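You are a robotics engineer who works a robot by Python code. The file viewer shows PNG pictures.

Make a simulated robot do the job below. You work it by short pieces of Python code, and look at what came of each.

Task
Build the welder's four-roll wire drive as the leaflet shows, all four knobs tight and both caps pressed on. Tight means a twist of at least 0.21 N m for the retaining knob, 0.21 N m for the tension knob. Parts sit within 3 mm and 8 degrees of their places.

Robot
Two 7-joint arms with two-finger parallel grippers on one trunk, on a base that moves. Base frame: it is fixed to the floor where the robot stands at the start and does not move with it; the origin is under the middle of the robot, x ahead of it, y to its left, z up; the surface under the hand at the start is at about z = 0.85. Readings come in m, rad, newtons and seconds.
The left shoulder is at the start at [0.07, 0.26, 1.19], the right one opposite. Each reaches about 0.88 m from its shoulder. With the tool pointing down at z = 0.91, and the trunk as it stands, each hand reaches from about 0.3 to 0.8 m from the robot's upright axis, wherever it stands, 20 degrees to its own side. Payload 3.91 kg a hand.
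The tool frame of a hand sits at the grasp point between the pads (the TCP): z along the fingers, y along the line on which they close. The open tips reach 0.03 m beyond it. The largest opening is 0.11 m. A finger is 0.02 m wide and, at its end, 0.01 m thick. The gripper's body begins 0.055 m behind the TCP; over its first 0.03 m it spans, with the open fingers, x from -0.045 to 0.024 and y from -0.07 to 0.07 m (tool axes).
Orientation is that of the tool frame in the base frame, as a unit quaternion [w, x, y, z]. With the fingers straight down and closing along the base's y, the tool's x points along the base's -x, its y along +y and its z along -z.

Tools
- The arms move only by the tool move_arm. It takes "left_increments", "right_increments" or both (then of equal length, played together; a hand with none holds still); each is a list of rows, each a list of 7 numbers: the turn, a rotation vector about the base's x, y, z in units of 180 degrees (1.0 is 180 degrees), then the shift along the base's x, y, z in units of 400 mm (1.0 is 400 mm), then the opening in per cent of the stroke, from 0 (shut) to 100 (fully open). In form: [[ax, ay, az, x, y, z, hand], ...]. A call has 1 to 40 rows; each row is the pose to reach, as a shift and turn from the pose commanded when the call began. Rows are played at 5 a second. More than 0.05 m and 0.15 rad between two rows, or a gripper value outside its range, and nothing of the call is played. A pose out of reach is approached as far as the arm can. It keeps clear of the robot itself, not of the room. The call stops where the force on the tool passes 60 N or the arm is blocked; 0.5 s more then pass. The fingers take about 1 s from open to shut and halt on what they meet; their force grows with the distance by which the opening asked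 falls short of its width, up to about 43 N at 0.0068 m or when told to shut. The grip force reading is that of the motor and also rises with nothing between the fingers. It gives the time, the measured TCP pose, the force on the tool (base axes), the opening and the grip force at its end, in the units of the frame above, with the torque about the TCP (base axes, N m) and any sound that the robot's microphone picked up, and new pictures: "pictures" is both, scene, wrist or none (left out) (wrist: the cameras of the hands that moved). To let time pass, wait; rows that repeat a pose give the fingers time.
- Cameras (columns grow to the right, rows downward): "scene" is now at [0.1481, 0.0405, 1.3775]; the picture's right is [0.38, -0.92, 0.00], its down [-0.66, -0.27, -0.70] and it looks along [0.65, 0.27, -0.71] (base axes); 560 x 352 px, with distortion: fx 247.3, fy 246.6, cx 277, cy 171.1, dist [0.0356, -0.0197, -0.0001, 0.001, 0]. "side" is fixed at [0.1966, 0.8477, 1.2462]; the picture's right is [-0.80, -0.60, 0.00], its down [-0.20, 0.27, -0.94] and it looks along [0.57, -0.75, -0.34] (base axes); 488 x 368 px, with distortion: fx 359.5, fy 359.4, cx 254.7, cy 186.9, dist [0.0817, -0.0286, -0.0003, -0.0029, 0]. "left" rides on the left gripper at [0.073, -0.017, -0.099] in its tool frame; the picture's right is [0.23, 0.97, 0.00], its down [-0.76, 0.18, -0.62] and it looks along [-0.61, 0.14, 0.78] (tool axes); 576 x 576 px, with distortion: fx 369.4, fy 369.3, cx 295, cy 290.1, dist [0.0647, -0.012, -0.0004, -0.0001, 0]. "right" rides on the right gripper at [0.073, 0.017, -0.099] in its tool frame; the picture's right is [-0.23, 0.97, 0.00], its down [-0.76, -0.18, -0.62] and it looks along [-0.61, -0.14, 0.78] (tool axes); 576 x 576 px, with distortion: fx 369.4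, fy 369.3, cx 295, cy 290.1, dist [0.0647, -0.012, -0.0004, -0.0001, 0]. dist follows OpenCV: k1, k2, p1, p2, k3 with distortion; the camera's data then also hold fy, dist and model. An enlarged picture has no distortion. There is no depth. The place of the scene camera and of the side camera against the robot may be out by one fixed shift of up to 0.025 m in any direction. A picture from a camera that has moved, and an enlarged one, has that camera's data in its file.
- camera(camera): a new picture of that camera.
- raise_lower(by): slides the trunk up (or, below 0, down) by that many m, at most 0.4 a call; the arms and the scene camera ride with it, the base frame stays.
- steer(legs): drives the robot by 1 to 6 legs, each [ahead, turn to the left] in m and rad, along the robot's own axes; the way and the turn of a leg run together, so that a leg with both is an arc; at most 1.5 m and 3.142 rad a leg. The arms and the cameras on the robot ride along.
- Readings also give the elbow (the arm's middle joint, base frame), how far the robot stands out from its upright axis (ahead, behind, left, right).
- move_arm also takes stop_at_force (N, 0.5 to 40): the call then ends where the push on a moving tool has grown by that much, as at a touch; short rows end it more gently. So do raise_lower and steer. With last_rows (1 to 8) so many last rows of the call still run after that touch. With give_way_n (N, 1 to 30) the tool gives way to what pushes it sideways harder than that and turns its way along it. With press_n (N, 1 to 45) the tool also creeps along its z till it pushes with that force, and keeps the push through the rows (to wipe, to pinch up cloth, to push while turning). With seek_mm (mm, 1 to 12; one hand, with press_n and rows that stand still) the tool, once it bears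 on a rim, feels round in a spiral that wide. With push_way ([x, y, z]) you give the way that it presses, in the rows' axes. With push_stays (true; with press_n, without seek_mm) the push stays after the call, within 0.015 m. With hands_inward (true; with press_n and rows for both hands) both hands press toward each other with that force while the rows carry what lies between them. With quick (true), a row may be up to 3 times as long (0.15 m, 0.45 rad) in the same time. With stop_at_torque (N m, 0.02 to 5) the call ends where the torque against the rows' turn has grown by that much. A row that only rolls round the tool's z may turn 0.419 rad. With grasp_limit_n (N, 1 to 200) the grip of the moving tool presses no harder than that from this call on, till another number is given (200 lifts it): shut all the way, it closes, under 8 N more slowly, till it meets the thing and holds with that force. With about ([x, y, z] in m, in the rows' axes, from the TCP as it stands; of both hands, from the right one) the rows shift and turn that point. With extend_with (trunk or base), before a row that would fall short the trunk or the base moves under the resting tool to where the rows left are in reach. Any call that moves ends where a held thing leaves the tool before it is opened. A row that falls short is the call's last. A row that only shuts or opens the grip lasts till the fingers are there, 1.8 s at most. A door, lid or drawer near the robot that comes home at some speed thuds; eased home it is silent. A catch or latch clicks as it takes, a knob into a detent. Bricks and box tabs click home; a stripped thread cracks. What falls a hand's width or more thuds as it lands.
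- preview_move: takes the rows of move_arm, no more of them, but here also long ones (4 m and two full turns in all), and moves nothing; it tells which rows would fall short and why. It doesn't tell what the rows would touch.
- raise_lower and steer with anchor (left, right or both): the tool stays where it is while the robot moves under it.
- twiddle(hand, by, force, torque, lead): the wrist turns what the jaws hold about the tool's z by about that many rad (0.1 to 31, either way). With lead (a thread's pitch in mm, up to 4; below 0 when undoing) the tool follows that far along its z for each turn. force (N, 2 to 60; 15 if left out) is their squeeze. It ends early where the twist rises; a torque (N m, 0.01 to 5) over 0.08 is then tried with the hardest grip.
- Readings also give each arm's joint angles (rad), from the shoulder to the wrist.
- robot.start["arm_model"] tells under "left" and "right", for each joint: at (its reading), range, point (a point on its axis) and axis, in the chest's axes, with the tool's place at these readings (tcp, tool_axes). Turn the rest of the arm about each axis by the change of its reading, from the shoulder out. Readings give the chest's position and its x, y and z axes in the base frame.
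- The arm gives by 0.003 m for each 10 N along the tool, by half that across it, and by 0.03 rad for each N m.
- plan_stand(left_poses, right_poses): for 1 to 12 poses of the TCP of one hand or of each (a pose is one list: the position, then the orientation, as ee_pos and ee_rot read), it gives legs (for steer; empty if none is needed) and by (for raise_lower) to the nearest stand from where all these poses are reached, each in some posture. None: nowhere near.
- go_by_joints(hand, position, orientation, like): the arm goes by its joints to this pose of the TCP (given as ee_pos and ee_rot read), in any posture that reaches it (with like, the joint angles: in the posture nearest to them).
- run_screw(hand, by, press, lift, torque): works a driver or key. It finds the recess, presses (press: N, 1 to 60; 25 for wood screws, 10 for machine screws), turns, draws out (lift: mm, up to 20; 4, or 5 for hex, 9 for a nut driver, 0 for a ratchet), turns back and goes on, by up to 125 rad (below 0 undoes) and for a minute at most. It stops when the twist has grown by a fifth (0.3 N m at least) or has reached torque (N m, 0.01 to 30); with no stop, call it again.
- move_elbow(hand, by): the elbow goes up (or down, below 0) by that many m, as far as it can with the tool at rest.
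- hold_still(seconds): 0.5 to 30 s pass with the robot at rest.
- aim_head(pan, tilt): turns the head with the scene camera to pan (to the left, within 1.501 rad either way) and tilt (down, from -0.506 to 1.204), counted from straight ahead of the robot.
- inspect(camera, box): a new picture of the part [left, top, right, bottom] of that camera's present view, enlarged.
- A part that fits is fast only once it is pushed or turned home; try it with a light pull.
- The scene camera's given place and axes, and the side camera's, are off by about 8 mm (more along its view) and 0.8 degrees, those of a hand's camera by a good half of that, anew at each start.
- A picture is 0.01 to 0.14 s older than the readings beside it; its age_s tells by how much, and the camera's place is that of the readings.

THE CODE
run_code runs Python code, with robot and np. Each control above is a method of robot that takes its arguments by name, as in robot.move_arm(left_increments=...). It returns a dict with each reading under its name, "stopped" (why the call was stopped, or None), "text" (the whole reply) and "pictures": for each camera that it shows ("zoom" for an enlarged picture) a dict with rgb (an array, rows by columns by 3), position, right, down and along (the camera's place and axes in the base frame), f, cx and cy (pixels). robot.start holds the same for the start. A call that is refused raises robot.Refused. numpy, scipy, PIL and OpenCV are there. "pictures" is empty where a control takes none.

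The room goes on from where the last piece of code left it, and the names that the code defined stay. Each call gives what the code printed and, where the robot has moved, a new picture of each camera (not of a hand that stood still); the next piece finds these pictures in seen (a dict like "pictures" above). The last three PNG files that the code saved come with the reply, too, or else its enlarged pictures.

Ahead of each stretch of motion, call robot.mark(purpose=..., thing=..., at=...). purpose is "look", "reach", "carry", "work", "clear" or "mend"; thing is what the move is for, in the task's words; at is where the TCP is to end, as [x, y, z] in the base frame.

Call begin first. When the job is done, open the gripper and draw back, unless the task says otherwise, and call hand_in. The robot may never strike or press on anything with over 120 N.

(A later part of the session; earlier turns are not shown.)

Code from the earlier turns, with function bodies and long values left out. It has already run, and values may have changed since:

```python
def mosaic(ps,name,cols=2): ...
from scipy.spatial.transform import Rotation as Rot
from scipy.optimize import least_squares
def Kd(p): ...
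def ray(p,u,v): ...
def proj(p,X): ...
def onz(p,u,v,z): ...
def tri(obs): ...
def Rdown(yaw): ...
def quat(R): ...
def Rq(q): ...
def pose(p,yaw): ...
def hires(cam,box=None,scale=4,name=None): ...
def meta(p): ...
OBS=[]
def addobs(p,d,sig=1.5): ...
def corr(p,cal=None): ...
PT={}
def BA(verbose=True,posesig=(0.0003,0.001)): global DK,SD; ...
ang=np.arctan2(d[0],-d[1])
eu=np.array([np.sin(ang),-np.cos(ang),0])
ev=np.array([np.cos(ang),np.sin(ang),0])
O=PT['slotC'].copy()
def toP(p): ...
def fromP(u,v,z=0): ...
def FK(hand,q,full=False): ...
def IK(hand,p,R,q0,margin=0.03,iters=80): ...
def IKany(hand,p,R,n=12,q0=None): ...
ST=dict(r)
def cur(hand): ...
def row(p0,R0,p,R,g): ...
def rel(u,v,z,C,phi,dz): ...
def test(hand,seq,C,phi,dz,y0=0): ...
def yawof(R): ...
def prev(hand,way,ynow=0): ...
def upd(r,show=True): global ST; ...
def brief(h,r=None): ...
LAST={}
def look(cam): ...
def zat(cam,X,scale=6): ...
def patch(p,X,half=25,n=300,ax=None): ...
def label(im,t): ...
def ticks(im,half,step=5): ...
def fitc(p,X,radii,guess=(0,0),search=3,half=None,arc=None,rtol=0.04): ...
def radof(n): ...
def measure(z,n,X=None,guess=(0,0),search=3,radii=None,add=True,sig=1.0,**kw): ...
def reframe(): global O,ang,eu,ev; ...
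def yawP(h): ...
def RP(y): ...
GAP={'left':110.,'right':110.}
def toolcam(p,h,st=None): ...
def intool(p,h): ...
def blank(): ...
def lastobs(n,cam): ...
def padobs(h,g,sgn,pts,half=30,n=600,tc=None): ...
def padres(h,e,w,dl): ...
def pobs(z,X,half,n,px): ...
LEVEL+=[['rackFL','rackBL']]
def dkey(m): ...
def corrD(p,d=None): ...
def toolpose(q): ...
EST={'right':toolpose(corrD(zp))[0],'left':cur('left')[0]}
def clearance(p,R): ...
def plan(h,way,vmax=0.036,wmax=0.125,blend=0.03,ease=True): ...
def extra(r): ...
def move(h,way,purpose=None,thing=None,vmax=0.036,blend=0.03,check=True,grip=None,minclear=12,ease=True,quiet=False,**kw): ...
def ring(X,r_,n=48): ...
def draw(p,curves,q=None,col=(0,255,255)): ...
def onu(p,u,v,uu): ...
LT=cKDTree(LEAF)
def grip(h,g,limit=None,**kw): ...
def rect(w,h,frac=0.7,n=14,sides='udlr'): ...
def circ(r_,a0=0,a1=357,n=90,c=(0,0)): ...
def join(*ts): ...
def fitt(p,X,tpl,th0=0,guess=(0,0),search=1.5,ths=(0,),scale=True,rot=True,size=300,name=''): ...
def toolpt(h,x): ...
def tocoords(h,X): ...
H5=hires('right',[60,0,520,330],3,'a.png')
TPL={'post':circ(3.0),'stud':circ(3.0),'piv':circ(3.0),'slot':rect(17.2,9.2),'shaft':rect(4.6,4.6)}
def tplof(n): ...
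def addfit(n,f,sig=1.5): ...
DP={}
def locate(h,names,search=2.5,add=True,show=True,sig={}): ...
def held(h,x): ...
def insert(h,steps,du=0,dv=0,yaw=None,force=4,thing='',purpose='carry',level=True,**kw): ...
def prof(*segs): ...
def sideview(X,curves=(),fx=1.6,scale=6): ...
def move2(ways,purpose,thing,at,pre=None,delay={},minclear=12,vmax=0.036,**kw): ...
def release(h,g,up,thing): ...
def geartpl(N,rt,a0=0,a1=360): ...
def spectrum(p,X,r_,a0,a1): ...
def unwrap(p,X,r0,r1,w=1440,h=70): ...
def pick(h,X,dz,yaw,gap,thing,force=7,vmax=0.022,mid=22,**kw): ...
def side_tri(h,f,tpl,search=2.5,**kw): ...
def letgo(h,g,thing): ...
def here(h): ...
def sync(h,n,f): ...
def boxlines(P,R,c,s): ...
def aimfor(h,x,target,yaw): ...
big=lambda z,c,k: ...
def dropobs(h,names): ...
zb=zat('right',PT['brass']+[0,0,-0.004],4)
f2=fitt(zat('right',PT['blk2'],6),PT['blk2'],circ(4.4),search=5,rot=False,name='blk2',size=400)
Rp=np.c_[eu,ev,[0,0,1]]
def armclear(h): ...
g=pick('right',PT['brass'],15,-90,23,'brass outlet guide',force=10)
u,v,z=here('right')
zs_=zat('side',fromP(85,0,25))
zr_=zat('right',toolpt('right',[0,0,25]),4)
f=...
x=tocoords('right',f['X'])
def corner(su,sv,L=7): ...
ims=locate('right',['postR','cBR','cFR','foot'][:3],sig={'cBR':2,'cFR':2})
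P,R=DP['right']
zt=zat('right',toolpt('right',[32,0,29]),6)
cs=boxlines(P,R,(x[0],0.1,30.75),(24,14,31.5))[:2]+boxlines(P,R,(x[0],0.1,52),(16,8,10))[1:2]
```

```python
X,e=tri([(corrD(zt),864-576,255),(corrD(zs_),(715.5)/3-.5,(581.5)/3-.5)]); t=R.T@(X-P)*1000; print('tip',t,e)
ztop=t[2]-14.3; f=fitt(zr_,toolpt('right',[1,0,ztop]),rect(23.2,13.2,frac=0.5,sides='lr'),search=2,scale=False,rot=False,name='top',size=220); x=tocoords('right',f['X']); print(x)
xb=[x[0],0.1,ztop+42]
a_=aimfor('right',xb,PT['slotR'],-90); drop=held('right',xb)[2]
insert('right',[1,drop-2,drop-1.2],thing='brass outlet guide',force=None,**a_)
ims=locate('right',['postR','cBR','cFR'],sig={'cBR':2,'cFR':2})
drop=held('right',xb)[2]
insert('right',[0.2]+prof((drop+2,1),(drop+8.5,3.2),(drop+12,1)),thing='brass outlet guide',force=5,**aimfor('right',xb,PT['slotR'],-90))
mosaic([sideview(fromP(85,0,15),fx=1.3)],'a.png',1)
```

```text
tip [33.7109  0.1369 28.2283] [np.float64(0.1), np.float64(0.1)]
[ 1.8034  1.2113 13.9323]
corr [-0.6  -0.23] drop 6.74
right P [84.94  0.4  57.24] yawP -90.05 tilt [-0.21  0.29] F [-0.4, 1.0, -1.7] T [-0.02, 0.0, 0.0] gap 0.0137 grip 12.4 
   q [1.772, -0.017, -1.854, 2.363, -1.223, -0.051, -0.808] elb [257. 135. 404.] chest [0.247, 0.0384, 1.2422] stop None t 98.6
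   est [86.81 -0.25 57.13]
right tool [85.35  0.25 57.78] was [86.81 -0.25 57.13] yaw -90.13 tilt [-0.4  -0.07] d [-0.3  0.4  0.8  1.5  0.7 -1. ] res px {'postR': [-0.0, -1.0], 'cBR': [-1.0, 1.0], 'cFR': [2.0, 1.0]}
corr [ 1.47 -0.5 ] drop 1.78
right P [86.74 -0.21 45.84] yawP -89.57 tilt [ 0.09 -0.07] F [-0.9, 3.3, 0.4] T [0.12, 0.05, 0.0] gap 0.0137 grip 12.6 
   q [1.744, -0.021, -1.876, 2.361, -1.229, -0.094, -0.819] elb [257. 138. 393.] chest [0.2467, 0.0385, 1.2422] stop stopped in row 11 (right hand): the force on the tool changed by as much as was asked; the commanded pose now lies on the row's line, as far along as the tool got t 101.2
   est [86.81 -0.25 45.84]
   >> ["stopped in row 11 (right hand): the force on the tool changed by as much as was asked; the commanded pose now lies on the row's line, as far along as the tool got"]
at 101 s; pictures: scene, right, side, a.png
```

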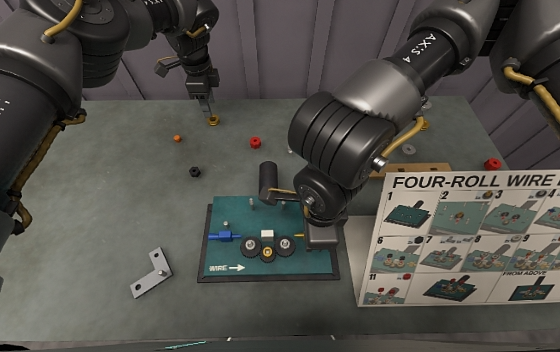

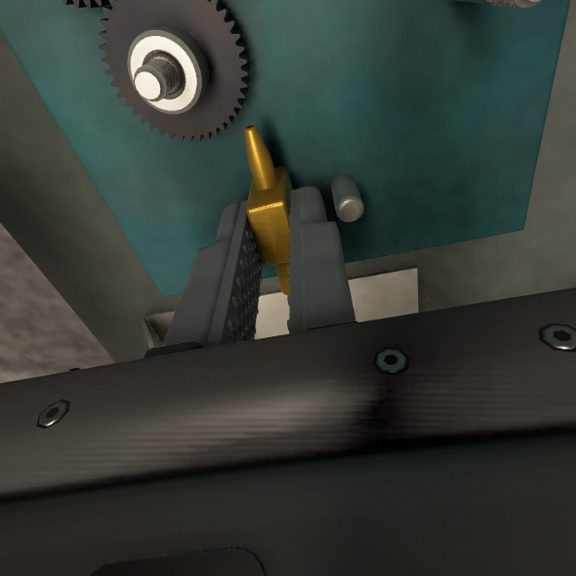

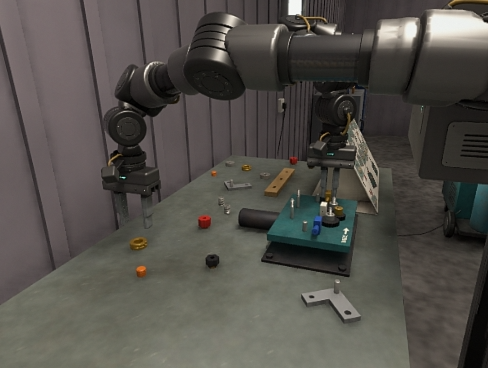

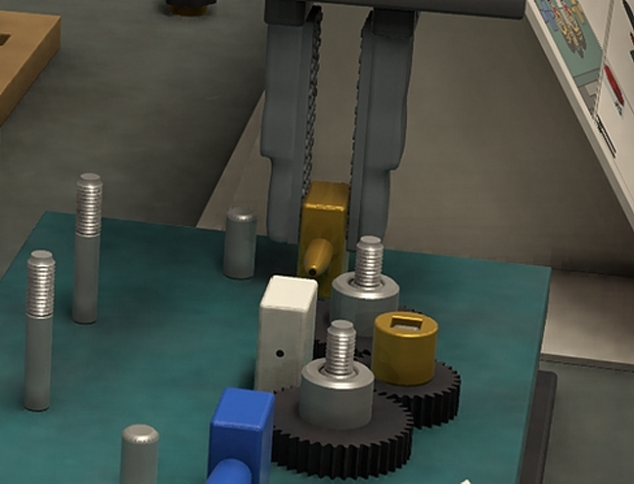

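```python
letgo('right',20,'brass outlet guide'); u,v,z=here('right'); ru,rv,rz=toP(PT['roll2'])
move('right',[(u,v,85,-90,None),(100,130,90,-90,35),(300,290,70,-90,50),(ru,rv,rz+68,-90,50)],'reach','drive roll')
print('arm axis to leaflet',armclear('right'))
TPL['roll']=join(circ(10.9),circ(17.1))
look('left'); look('right')
f=fitt(zat('left',PT['roll1'],4),PT['roll1'],TPL['roll'],search=3,rot=False,name='roll1',size=400); fR=fitt(zat('right',PT['roll2'],4),PT['roll2'],TPL['roll'],search=3,rot=False,name='roll2',size=400)
print(tocoords('left',f['X']),tocoords('right',fR['X'])); addfit('roll1',f,2); addfit('roll2',fR,2)
look('scene'); zq=zat('scene',fromP(0,-10,10),3)
mosaic([f['im'],fR['im'],zq],'a.png',3)
```

```text
right open 0.0197 [0.2, -0.3, 0.3] None
right P [462.51 354.66  26.54] yawP -90.05 tilt [-0.25  0.04] F [-0.5, -0.5, 0.6] T [0.02, 0.02, -0.02] gap 0.0504 grip 0.1 
   q [1.707, 0.433, -2.407, 0.812, -1.038, 0.604, -2.656] elb [434. 116. 363.] chest [0.2475, 0.039, 1.2409] stop None t 105.9
   est [462.56 354.72  27.6 ] rows 19 clear [35. 90.]
arm axis to leaflet [142. 174. 317.]
[-0.1552  0.1401 69.8456] [-1.1729  2.1942 68.1709]
at 106 s; pictures: scene, right, side, a.png
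```

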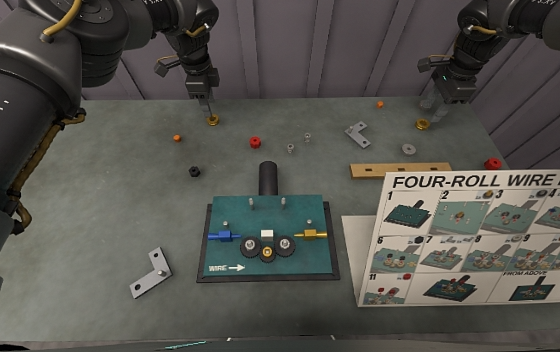

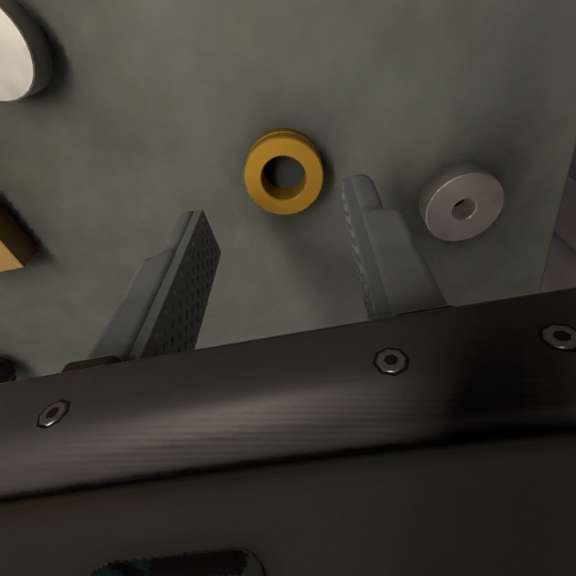

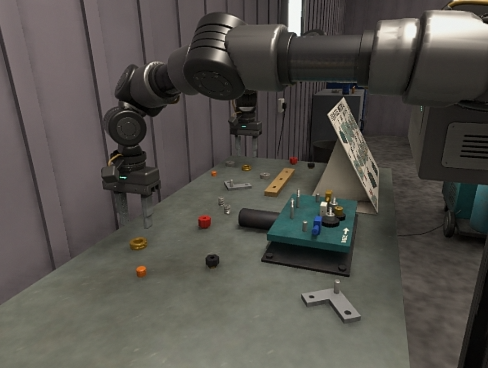

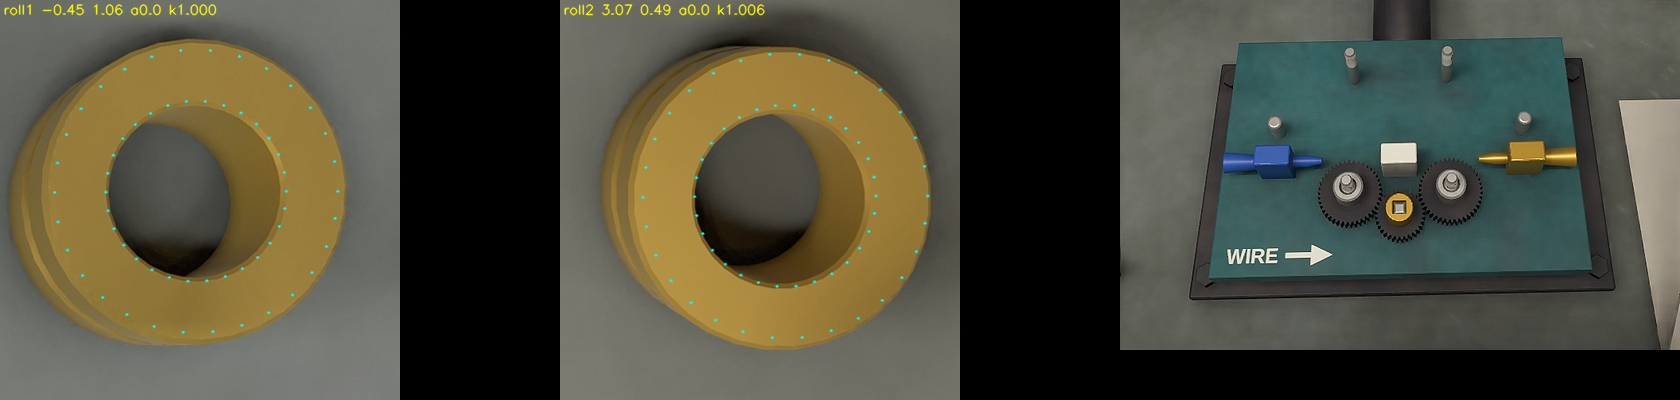

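```python
qH5=corrD(H5); V=np.array([toP(onz(qH5,u,v,O[2]))[:2] for u,v in((471,573),(395,559),(401,580),(329,597),(333,612),(409,594),(418,615))]); print(V.round(1))
c0=V[[0,1,6]].mean(0)
def poly(V,skip=()):
    P=[];N=[]
    for i in range(len(V)):
        if i in skip: continue
        a,b=V[i],V[(i+1)%len(V)]; d=b-a; L=np.linalg.norm(d); n=max(2,int(L*1.2))
        for t in np.linspace(0.15,0.85,n): P.append(a+d*t); N.append([d[1]/L,-d[0]/L])
    return np.array(P),np.array(N)
TPL['arrow']=poly(V-c0); fa=fitt(H5,fromP(*c0,0),TPL['arrow'],rot=False,scale=False,search=2.5,name='arrow',size=220); uv=proj(corr(H5),fa['X'])[0]; PT['arrow']=onz(qH5,*uv,O[2]); addfit('arrow',fa); LEVEL[0].append('arrow'); print(toP(PT['arrow']))
def pivtpl(p,X,r0=3.0,rho=2.0):
    d=toP(X)-toP(corr(p)['position']); th=np.arctan2(np.hypot(*d[:2]),-d[2]); a=np.arctan2(d[1],d[0]); t=np.radians(np.linspace(-95,95,60))
    n=np.c_[np.cos(t),np.sin(t)]; A=rho/np.cos(th); e=np.c_[A*A*n[:,0],rho*rho*n[:,1]]/np.sqrt((A*n[:,0])**2+(rho*n[:,1])**2)[:,None]
    Rr=np.array([[np.cos(a),np.sin(a)],[-np.sin(a),np.cos(a)]]); return (r0*n+e)@Rr,n@Rr
def locate(h,names,search=2.5,add=True,sig={}):
    look(h); fs={}; X={}
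    for n in names:
        X[n]=PT[n]-([0,0,0.002] if 'piv' in n or 'pin' in n[2:] else np.zeros(3)); z=zat(h,X[n],5 if n=='arrow' else 6)
        if z is None: continue
        fs[n]=fitt(z,X[n],pivtpl(z,X[n]) if('piv' in n or 'pin' in n[2:]) else tplof(n),search=search,rot=False,scale=False,name=n,size=220)
    uv={n:proj(corr(f['p']),f['X'])[0] for n,f in fs.items()}; sg={n:sig.get(n,3 if 'piv' in n or 'pin' in n else 1.5) for n in fs}
    def res(d): return np.concatenate([(proj(corrD(f['p'],d),X[n])[0]-uv[n])/sg[n] for n,f in fs.items()]+[d[:3]/0.0012,d[3:]/0.0012])
    o=least_squares(res,np.zeros(6),x_scale=1e-3,loss='soft_l1',f_scale=2); d=o.x; DK[dkey(LAST[h])]=d
    P,R=toolpose(corrD(LAST[h],d)); t=Rot.from_matrix(R@Rdown(np.radians(yawof(R))).T).as_rotvec()
    rr={n:(r_*sg[n]).round(0).tolist() for n,r_ in zip(fs,o.fun[:-6].reshape(-1,2))}
    print(h,'tool',toP(P).round(2),'was',toP(EST[h]).round(2),'yaw %.2f'%(yawof(R)-np.degrees(ang)),'tilt',np.degrees([t@eu,t@ev]).round(2),'d',(d*1000).round(1),'res px',rr)
    EST[h]=P; DP[h]=(P,R); LOC[h]=max(max(map(abs,v)) for v in rr.values())
    if add and LOC[h]<4:
        for n,f in fs.items():
            if 'piv' not in n and 'pin' not in n: addfit(n,f)
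    return [f['im'] for f in fs.values()]
LOC={}
TPL['roll']=join(circ(10.85),circ(17.6))
OBS[:]=[o for o in OBS if not(o[0] in('roll1','roll2') and dkey(o[1]) in(dkey(LAST['left']),dkey(LAST['right'])))]
f=fitt(f['p'],PT['roll1'],TPL['roll'],search=3,rot=False,name='roll1',size=220); fR=fitt(fR['p'],PT['roll2'],TPL['roll'],search=3,rot=False,name='roll2',size=220); addfit('roll1',f,2); addfit('roll2',fR,2)
fb=fitt(zat('right',PT['brg1'],4),PT['brg1'],join(circ(5.7),circ(17.6)),search=4,rot=False,name='brg1',size=220); addfit('brg1',fb,3)
sync('left','roll1',f); sync('right','roll2',fR)
g=pick('left',PT['roll1'],20,-90,47,'drive roll'); assert 33<g<38
u,v,z=here('left')
move('left',[(u,v-5,30,-90,None),(-125,130,95,-90,None),(-42,-12,92,-90,None),(-34,-19,86,-90,None),(-34,-19,63,-90,None)],'carry','drive roll')
ims=locate('left',['arrow','pivL','studL'])
Xh=toolpt('left',[0,0,20]); z=zat('left',Xh,3.5); f1=fitt(z,Xh,join(circ(10.85),circ(17.6,130,230),circ(17.6,-40,40)),rot=False,search=2,name='roll',size=440); x=tocoords('left',f1['X'])
print(x,held('left',x),held('left',x+[0,0,14]),toP(PT['postL']))
mosaic(ims+[fa['im'],f['im'],fR['im'],fb['im']],'a.png',7); mosaic([f1['im'],sideview(fromP(-34,-19,30),fx=1.2)],'b.png')
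```

```text
[[-44.9 -57.4]
 [-59.1 -51. ]
 [-59.6 -55.6]
 [-75.8 -55.7]
 [-76.5 -59. ]
 [-59.2 -58.9]
 [-59.2 -63.8]]
[-54.2816 -57.3785   0.    ]
sync [-169.98  386.42   29.5 ]
sync [461.58 353.01  27.77]
left gap 0.036 grip 8.9 F [0.7, 0.6, 0.3] stop None
left P [-34.63 -19.64  62.24] yawP -89.89 tilt [0.16 0.03] F [0.7, -0.1, -0.8] T [0.0, -0.01, 0.02] gap 0.036 grip 8.8 
   q [1.826, -0.042, -1.899, 2.464, -1.162, -0.091, 2.456] elb [-181.  137.  422.] chest [0.2479, 0.0396, 1.2429] stop None t 112.7
   est [-34. -19.  63.] rows 17 clear [164.  59.]
left tool [-34.72 -18.41  61.69] was [-34. -19.  63.] yaw -89.90 tilt [-0.01  0.19] d [-0.4 -0.3  0.1  0.1 -0.   0.3] res px {'arrow': [-0.0, -0.0], 'pivL': [-4.0, 3.0], 'studL': [1.0, -0.0]}
[-0.0641 -0.2461 19.9998] [-34.7166 -18.6589  41.6921] [-34.7625 -18.6623  27.6922] [-34.0292 -18.9899  37.4995]
at 113 s; pictures: scene, left, side, a.png, b.png
```

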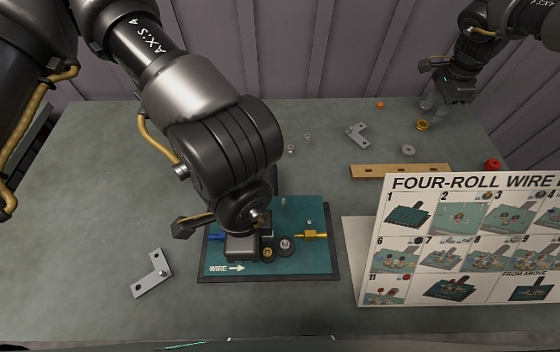

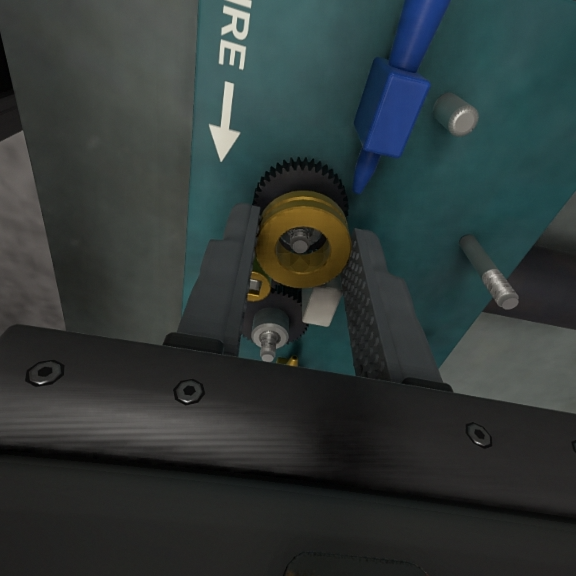

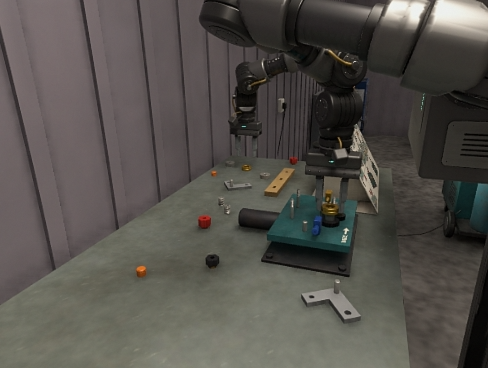

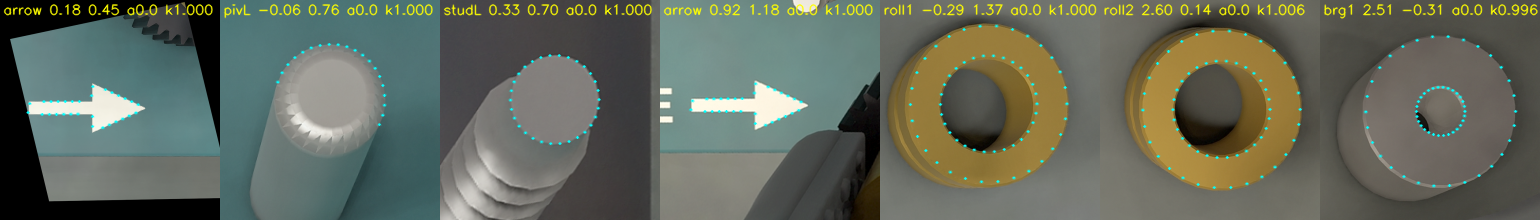

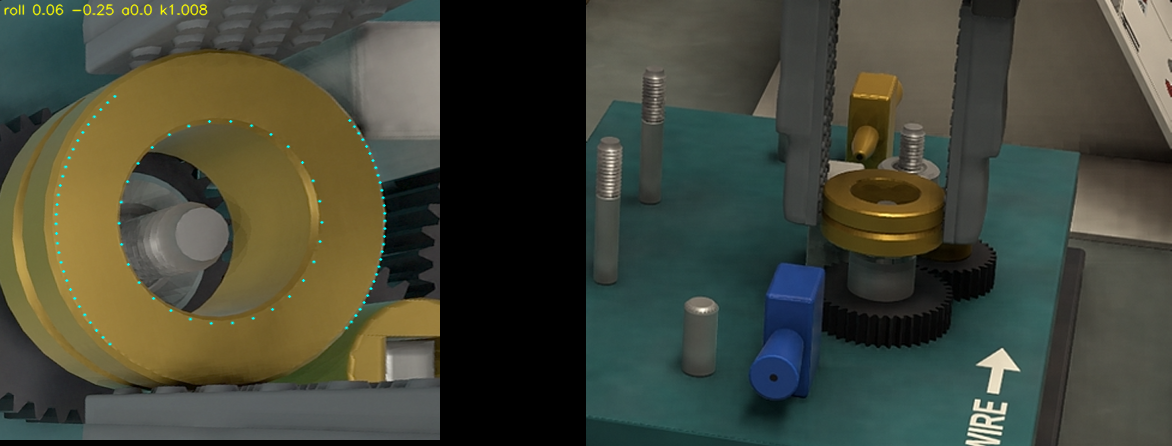

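```python
insert('left',prof((1.5,1.5),(3,1.5),(7.5,1.5),(16,4.2),(20.5,1)),thing='drive roll',force=4,**aimfor('left',[0.3,-0.25,33.5],PT['postL'],-90))
mosaic([sideview(fromP(-34,-19,20),fx=1.3)],'a.png',1)
```

```text
corr [ 0.99 -0.33] drop -9.31
left P [-33.2  -19.17  55.94] yawP -89.89 tilt [0.16 0.03] F [1.0, -0.5, -0.6] T [-0.02, -0.01, -0.01] gap 0.036 grip 8.1 
   q [1.81, -0.047, -1.908, 2.456, -1.168, -0.105, 2.45] elb [-180.  135.  416.] chest [0.2479, 0.0395, 1.2428] stop stopped in row 6 (left hand): the force on the tool changed by as much as was asked; the commanded pose now lies on the row's line, as far along as the tool got t 114.5
   est [-33.73 -18.74  55.94]
   >> ["stopped in row 6 (left hand): the force on the tool changed by as much as was asked; the commanded pose now lies on the row's line, as far along as the tool got"]
at 114 s; pictures: scene, left, side, a.png
```

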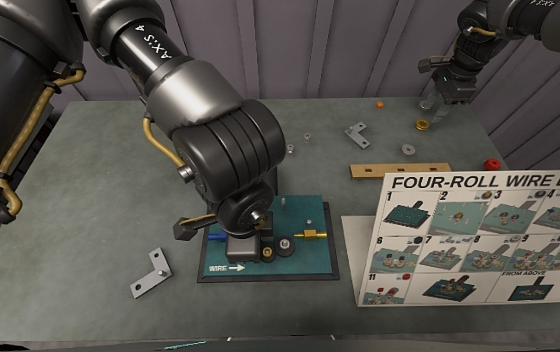

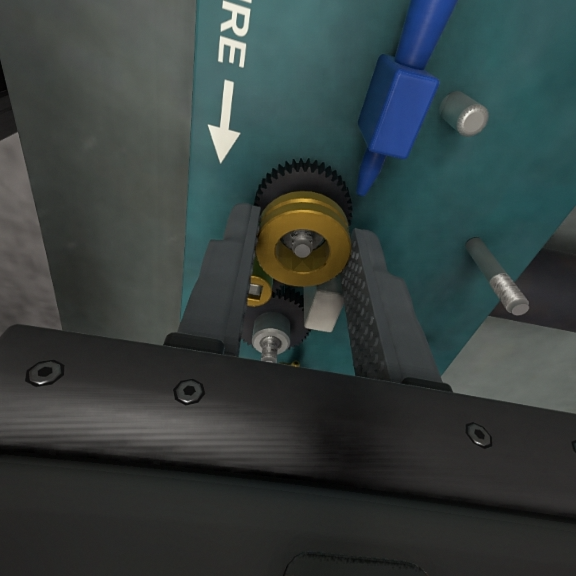

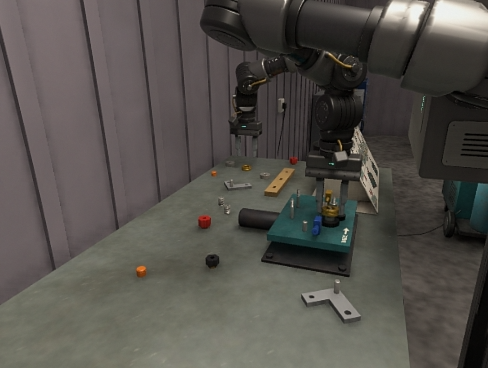

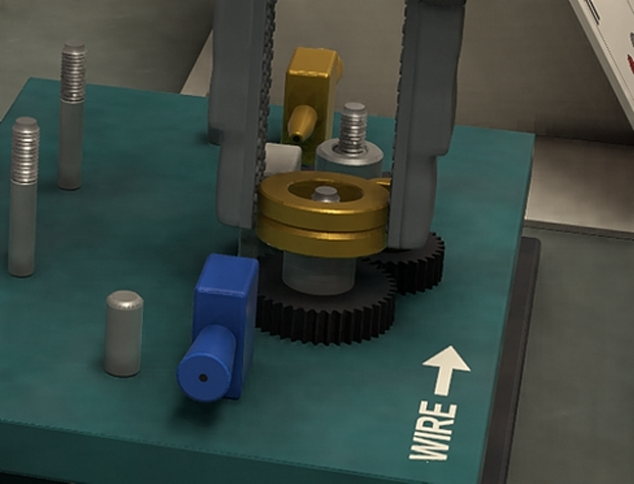

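```python
ims=locate('left',['arrow','postL','studL'])
Xh=toolpt('left',[0,0,19.3]); z=zat('left',Xh,3.5); f1=fitt(z,Xh,join(circ(10.85),circ(17.6,130,230),circ(17.6,-40,40)),rot=False,search=2,name='roll',size=440); x=tocoords('left',f1['X'])
print(x,held('left',x),held('left',x+[0,0,14]),toP(PT['postL']))
X,fs=side_tri('left',f1,join(circ(10.85),circ(17.6)),rot=False,size=440)
fg=fitt(zat('left',fromP(-50,-19,10),3.5),fromP(-34,-19,10),geartpl(42,21.85,110,250),ths=np.arange(0,8.5,1),search=1,scale=False,size=440,name='gear'); print('gear',toP(onz(corrD(fg['p']),*proj(corr(fg['p']),fg['X'])[0],fg['X'][2])))
mosaic([f1['im'],fs['im'],fg['im']],'b.png',3)
```

```text
left tool [-33.13 -18.79  56.46] was [-33.73 -18.74  55.94] yaw -89.99 tilt [-0.02  0.15] d [ 0.4  1.  -0.1 -0.3  0.6  0.5] res px {'arrow': [-1.0, -1.0], 'postL': [2.0, 2.0], 'studL': [-1.0, -1.0]}
[ 0.638  -0.4845 19.3013] [-33.8138 -19.2759  37.1634] [-33.8503 -19.2802  23.1635] [-34.0292 -18.9899  37.4995]
tri [-33.48 -19.27  36.62] [np.float64(0.1), np.float64(0.1)] in tool [ 0.3  -0.47 19.85]
gear [-34.3135 -18.7816  10.    ]
at 114 s; pictures: b.png
```

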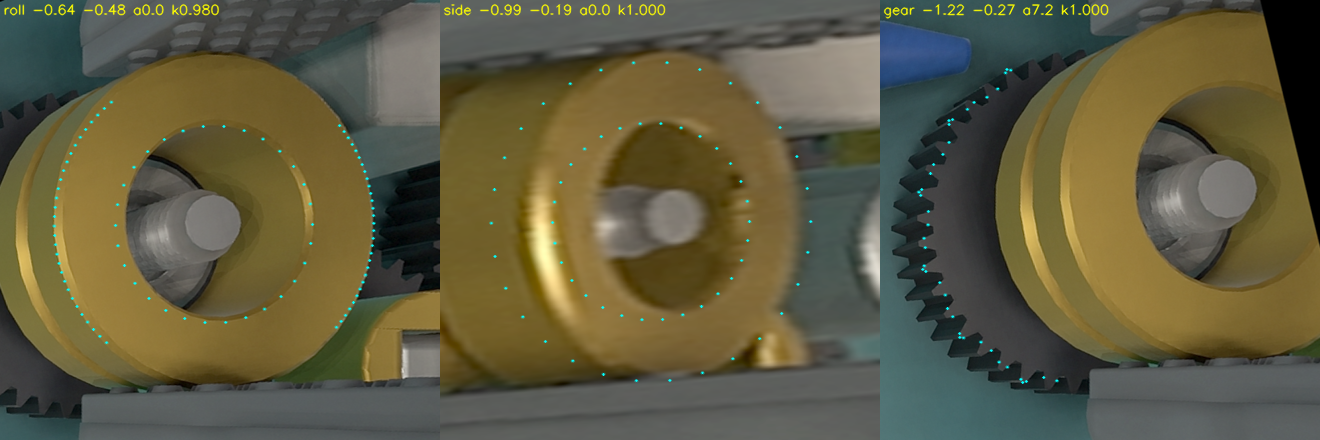

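```python
insert('left',[0,0]+prof((4,1),(11,2.4),(15,1)),du=-0.9,dv=0.35,thing='drive roll',force=6,purpose='mend',level=False)
mosaic([sideview(fromP(-34,-19,20),fx=1.3)],'a.png',1)
```

```text
left P [-34.21 -18.09  43.04] yawP -89.89 tilt [0.13 0.19] F [-0.5, 0.9, 2.3] T [-0.02, 0.06, 0.0] gap 0.0358 grip 7.3 
   q [1.773, -0.049, -1.936, 2.442, -1.173, -0.143, 2.435] elb [-177.  138.  401.] chest [0.2479, 0.0396, 1.2429] stop None t 117.3
   est [-34.03 -18.44  41.46]
at 117 s; pictures: scene, left, side, a.png
```

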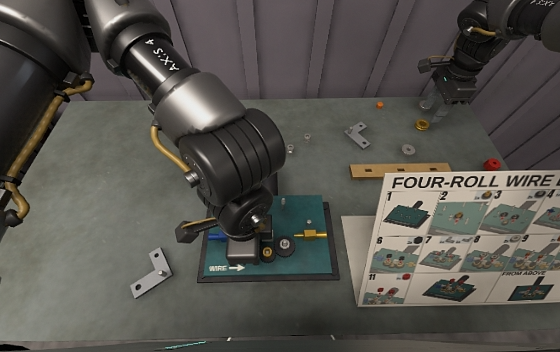

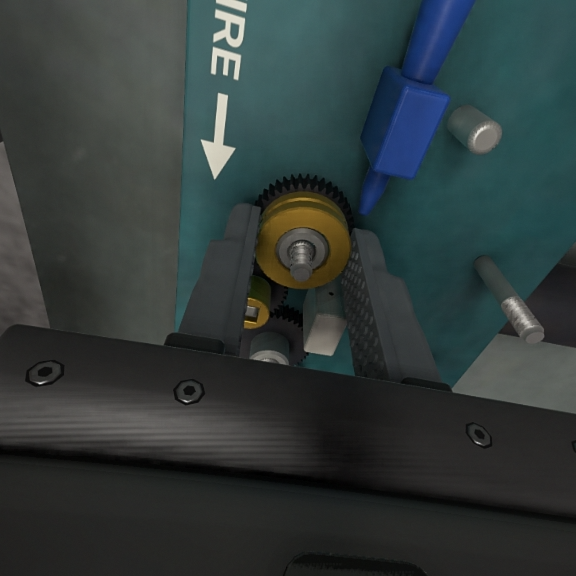

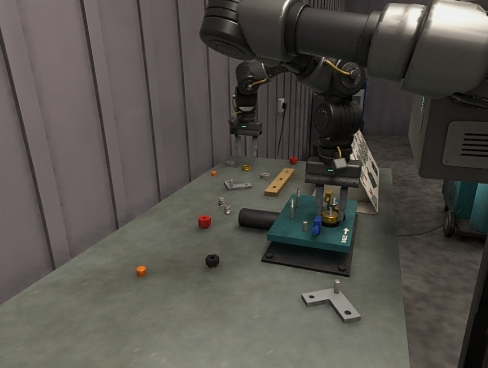

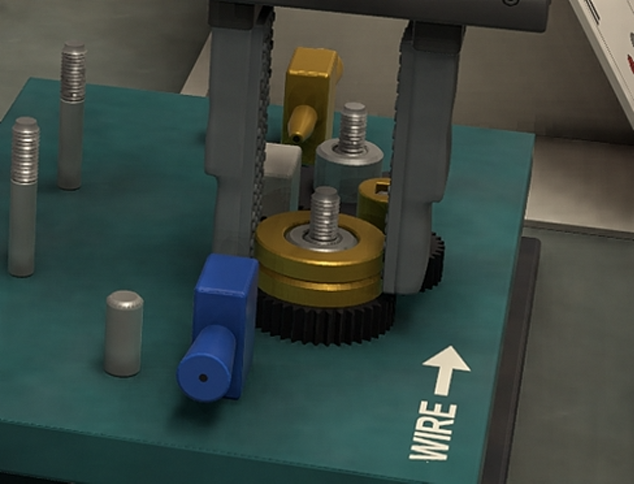

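```python
letgo('left',44,'drive roll'); u,v,z=here('left'); ku,kv,kz=toP(PT['blk1'])
move('left',[(u,v,96,-90,None),(-120,100,95,-90,None),(ku,kv,kz+66,-90,44)],'reach','retaining knob')
g=pick('right',PT['roll2'],20,-90,47,'drive roll'); assert 33<g<38
u,v,z=here('right')
move('right',[(u,v-5,35,-90,None),(170,190,95,-90,None),(70,90,100,-90,None),(36,-10,96,-90,None),(34,-19,86,-90,None),(34,-19,60.5,-90,None)],'carry','drive roll')
ims=locate('right',['postL','postR','studR','shaft'])
Xh=toolpt('right',[0,0,20]); z=zat('right',Xh,3.5); RT=join(circ(10.8),circ(17.6,130,230),circ(17.6,-40,40)); f1=fitt(z,Xh,RT,rot=False,search=2,name='roll',size=440); x=tocoords('right',f1['X'])
print(x,held('right',x),held('right',x+[0,0,14]),toP(PT['postR']))
X,fs=side_tri('right',f1,join(circ(10.85),circ(17.6)),rot=False,size=440)
mosaic(ims,'a.png',7); mosaic([f1['im'],fs['im'],sideview(fromP(34,-19,30),fx=1.2)],'b.png',3)
```

```text
left open 0.0437 [0.4, 0.3, 1.0] None
left P [-195.86  196.62   31.04] yawP -90.14 tilt [ 0.12 -0.23] F [-0.4, 0.1, 0.5] T [0.04, -0.02, 0.05] gap 0.0437 grip 0.2 
   q [1.784, 0.522, -2.072, 1.888, -1.143, 0.052, 1.34] elb [-388.  109.  392.] chest [0.2476, 0.038, 1.24] stop None t 121.3
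   est [-194.8   194.7    31.89] rows 12 clear [162. 250.]
right gap 0.0366 grip 5.9 F [-0.3, 0.7, 0.8] stop None
right P [ 34.85 -17.2   60.54] yawP -89.98 tilt [-0.07 -0.09] F [-0.4, 0.1, 0.4] T [0.0, -0.01, -0.03] gap 0.0366 grip 5.3 
   q [1.782, -0.168, -1.817, 2.283, -1.223, -0.023, -0.73] elb [203. 129. 409.] chest [0.2477, 0.0399, 1.2426] stop None t 128.5
   est [ 34.  -19.   60.5] rows 21 clear [42. 92.]
right tool [ 35.94 -17.47  60.85] was [ 34.  -19.   60.5] yaw -89.83 tilt [-0.05  0.09] d [ 0.3 -0.4  0.6  0.  -0.8  5.3] res px {'postR': [5.0, -6.0], 'studR': [0.0, -0.0], 'shaft': [-6.0, 35.0]}
[ 1.9794  0.144  20.0021] [ 33.9328 -17.3494  40.849 ] [ 33.9111 -17.3616  26.849 ] [ 34.1041 -19.0314  37.5561]
tri [ 34.11 -17.3   40.43] [np.float64(0.1), np.float64(0.1)] in tool [ 1.8   0.19 20.42]
at 128 s; pictures: scene, right, left, side, a.png, b.png
```

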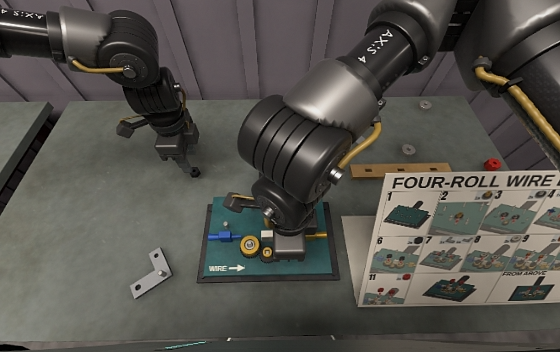

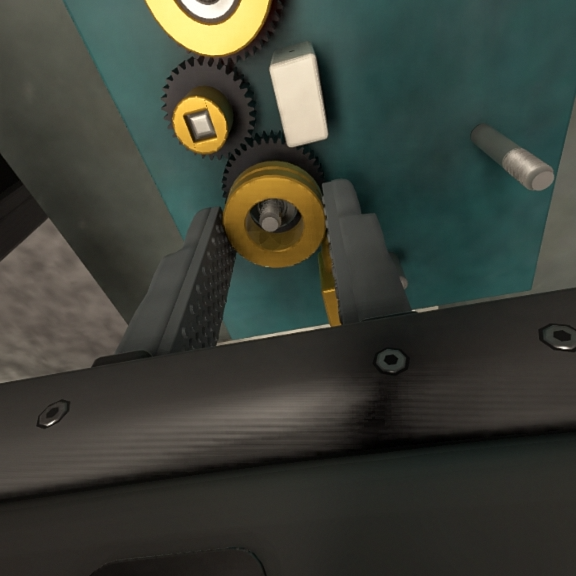

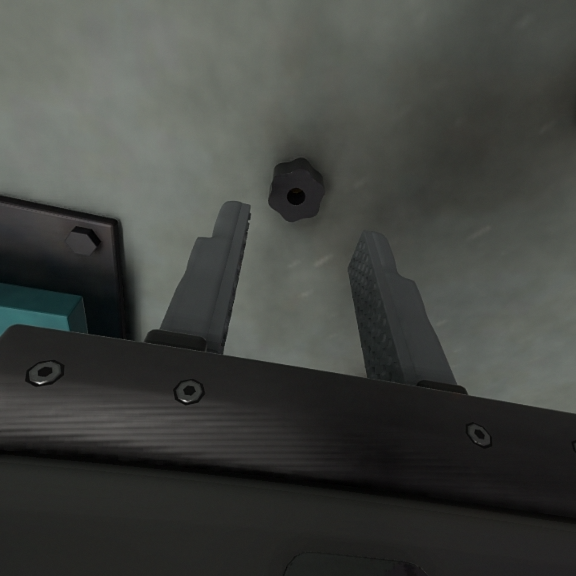

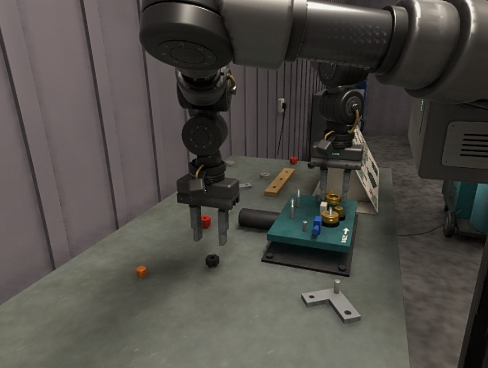

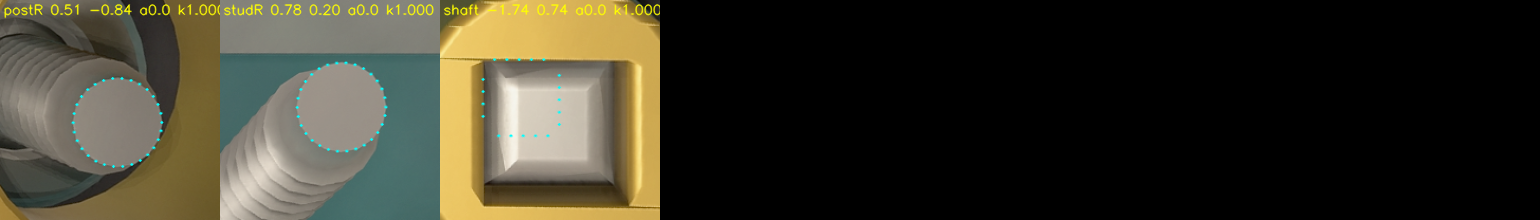

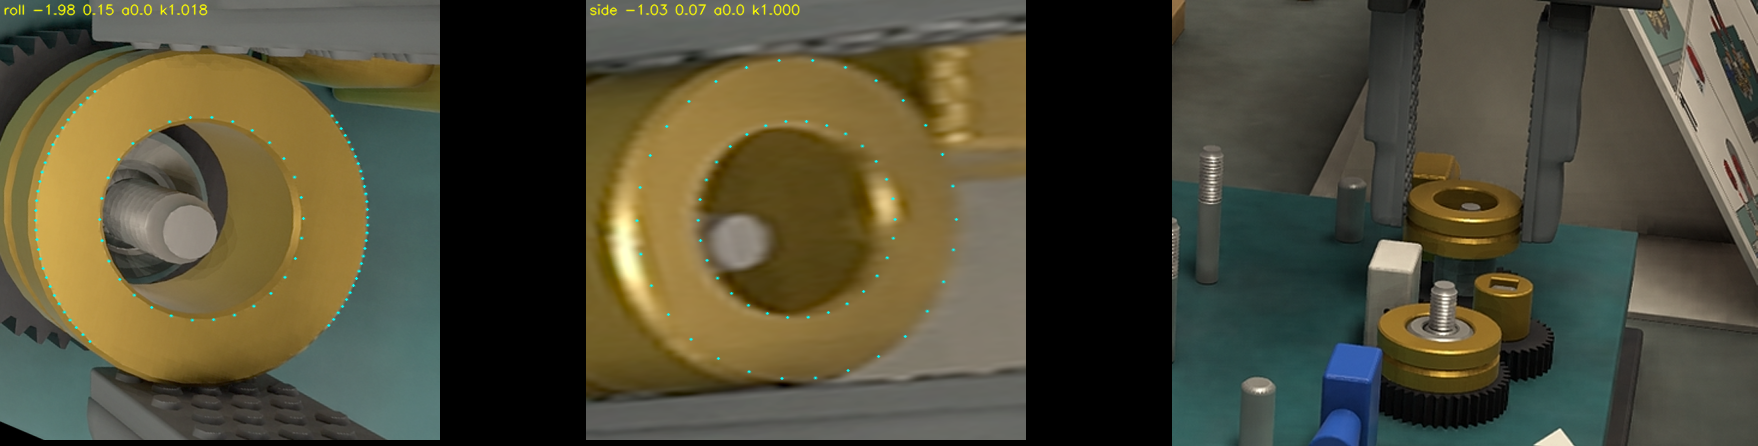

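```python
def offs(h,x,target): d=toP(target)-held(h,x); return d
def settle(h,x,target,zc,marks,thing,tol=0.3,first=True):
    """x: held mouth point (tool mm); zc: height at which it meets the rim. Centre it while sinking to just above."""
    if not first: locate(h,marks)
    for k in range(3):
        d=offs(h,x,target); up=held(h,x)[2]-zc; print('off',d[:2].round(2),'above rim %.1f'%up)
        if np.hypot(*d[:2])<tol and (k or up<3): break
        dz=max(up-1.2,0.15) if k==0 else min(0.4,max(up-0.5,0))
        rows=[[0,0,0]+[float(a) for a in (eu*d[0]+ev*d[1]+[0,0,-dz*t])/400]+[GAP[h]/1.1] for t in((0.6,1) if dz>2 else(1,))]
        robot.mark(purpose='carry',thing=thing,at=[float(a) for a in EST[h]+(eu*d[0]+ev*d[1]+[0,0,-dz])/1000])
        upd(robot.move_arm(**{h+'_increments':rows})); EST[h]=EST[h]+(eu*d[0]+ev*d[1]+[0,0,-dz])/1000
        ims=locate(h,marks)
        if k==1 or LOC[h]>6: break
    d=offs(h,x,target); up=held(h,x)[2]-zc; print('final off',d[:2].round(2),'above rim %.1f'%up); return d,up
ims=locate('right',['postR','studR'])
f1=fitt(z,toolpt('right',[1.8,0,20]),join(circ(10.75),circ(17.6,130,230)),rot=False,scale=False,search=1,name='roll',size=440); x=tocoords('right',f1['X']); print(x)
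xb=x+[0,0,14]
d,up=settle('right',xb,PT['postR'],23.6,['postR','studR'],'drive roll')
insert('right',prof((up+2.5,1),(up+11.5,3),(up+15.5,1)),du=d[0]*0.7,dv=d[1]*0.7,thing='drive roll',force=5,level=False)
mosaic([f1['im'],sideview(fromP(34,-19,20),fx=1.2)],'a.png',2)
```

```text
right tool [ 35.88 -17.23  60.23] was [ 35.94 -17.47  60.85] yaw -90.05 tilt [0.08 0.05] d [ 0.6 -0.9  1.   0.1 -0.2  0.9] res px {'postR': [0.0, 1.0], 'studR': [-0.0, -1.0]}
[ 2.3278  0.1178 20.0007]
off [ 0.58 -1.97] above rim 2.6
right tool [ 36.71 -18.57  59.51] was [ 36.46 -19.2   58.8 ] yaw -90.03 tilt [0.23 0.15] d [ 0.5 -0.2 -0.2  0.1 -0.2  0.7] res px {'postR': [0.0, 1.0], 'studR': [-0.0, -1.0]}
off [-0.19 -0.72] above rim 1.9
right tool [ 36.44 -19.55  59.07] was [ 36.52 -19.29  59.11] yaw -90.07 tilt [0.2 0.1] d [ 0.5 -0.8 -0.4  0.1 -0.3  1.2] res px {'postR': [0.0, 1.0], 'studR': [-0.0, -1.0]}
final off [0.05 0.27] above rim 1.5
right P [ 35.04 -20.1   44.14] yawP -89.98 tilt [-0.07 -0.09] F [-0.1, 0.5, 0.0] T [0.0, -0.02, 0.01] gap 0.0366 grip 5.2 
   q [1.744, -0.182, -1.852, 2.271, -1.223, -0.068, -0.735] elb [198. 126. 393.] chest [0.2479, 0.0399, 1.2426] stop stopped in row 10 (right hand): the force on the tool changed by as much as was asked; the commanded pose now lies on the row's line, as far along as the tool got t 131.9
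   est [ 36.47 -19.35  44.14]
   >> ["stopped in row 10 (right hand): the force on the tool changed by as much as was asked; the commanded pose now lies on the row's line, as far along as the tool got"]
at 132 s; pictures: scene, right, side, a.png
```

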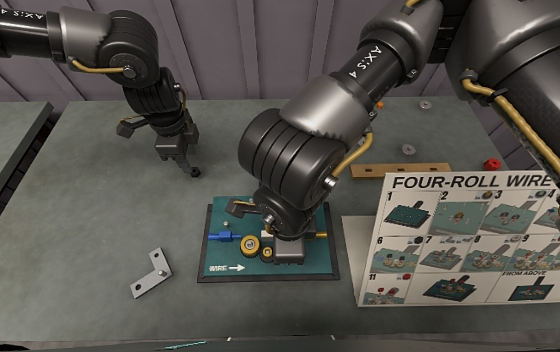

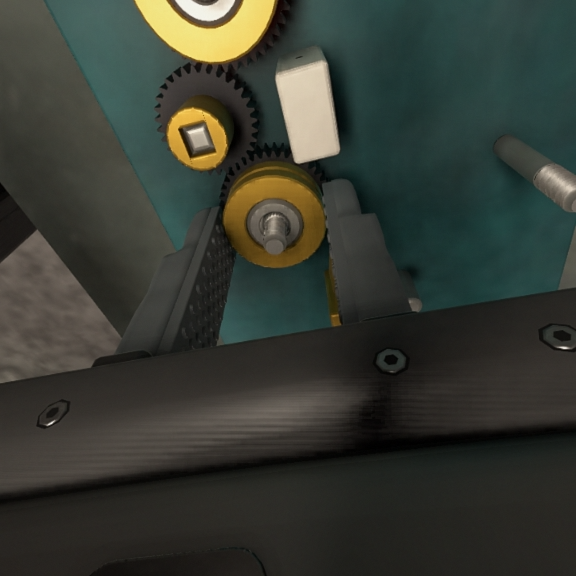

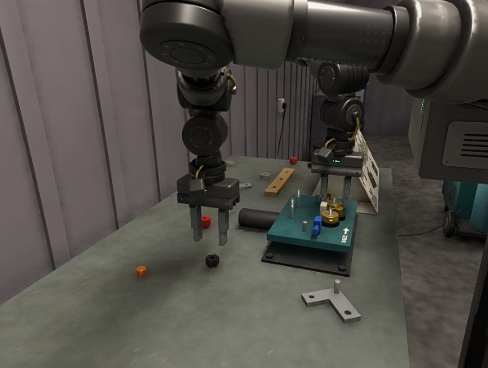

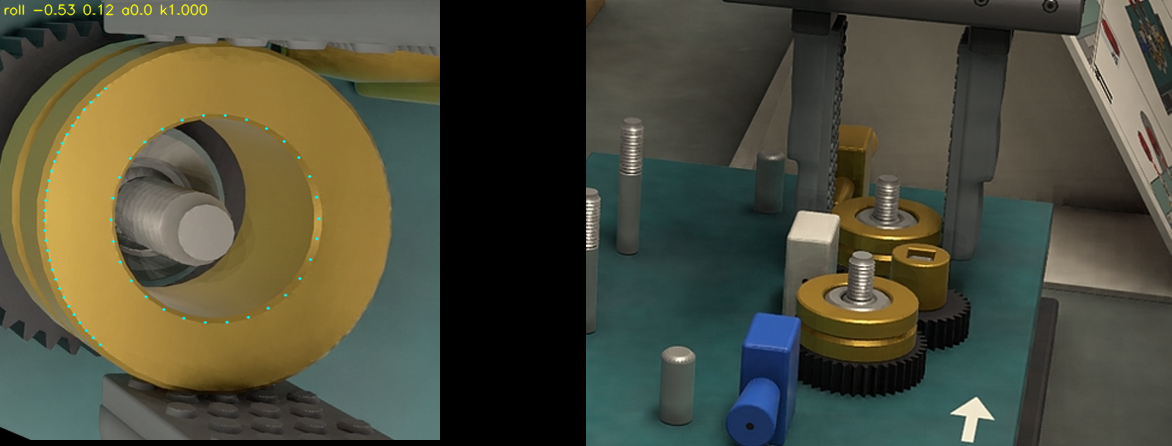

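```python
letgo('right',44,'drive roll'); u,v,z=here('right'); PT['blk2']=fromP(556,121.5,-34.3); ku,kv,kz=toP(PT['blk2'])
move('right',[(u,v,92,-90,None),(90,120,95,-95,None),(200,175,85,-105,None),(480,170,65,-125,None),(ku,kv+3,kz+66,-130,44)],'reach','retaining knob')
print('arm axis to leaflet',armclear('right'))
look('left');look('right');look('side')
zl=zat('left',PT['blk1'],5); zr=zat('right',PT['blk2'],5)
f=fitt(zl,PT['blk1'],circ(4.4),search=3,rot=False,name='blk1',size=200); fR=fitt(zr,PT['blk2'],circ(4.4),search=5,rot=False,name='blk2',size=200)
gam=lambda im,g=0.6:(255*(im/255.)**g).astype(np.uint8)
mosaic([ticks(gam(patch(zl,f['X'],22,500)),22),ticks(gam(patch(zr,fR['X'],22,500)),22),gam(big(zat('side',PT['blk1']),[ring(PT['blk1'],14),ring(PT['blk1']-[0,0,.0205],8)],3))[330:830,480:980]],'a.png',3)
print(f['ab'],f['k'],fR['ab'],fR['k'])
```

```text
right open 0.0435 [-0.5, -0.2, 0.4] None
right P [556.86 123.28  32.74] yawP -130.29 tilt [0.09 0.06] F [0.1, 0.2, -0.8] T [0.01, 0.01, 0.02] gap 0.0435 grip 0.0 
   q [1.953, 1.199, -2.253, 1.794, -1.225, 0.065, -1.892] elb [637. -84. 375.] chest [0.2467, 0.0382, 1.2409] stop None t 137.5
   est [556.  124.5  31.7] rows 22 clear [ 34. 251.]
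arm axis to leaflet [202. 117.  99.]
(np.float64(-1.2319681442478898), np.float64(-0.2296382577747083)) 0.9872330642653363 (np.float64(1.9350122860372772), np.float64(1.5161834284751368)) 0.9955741198186221
at 137 s; pictures: scene, right, side, a.png
```

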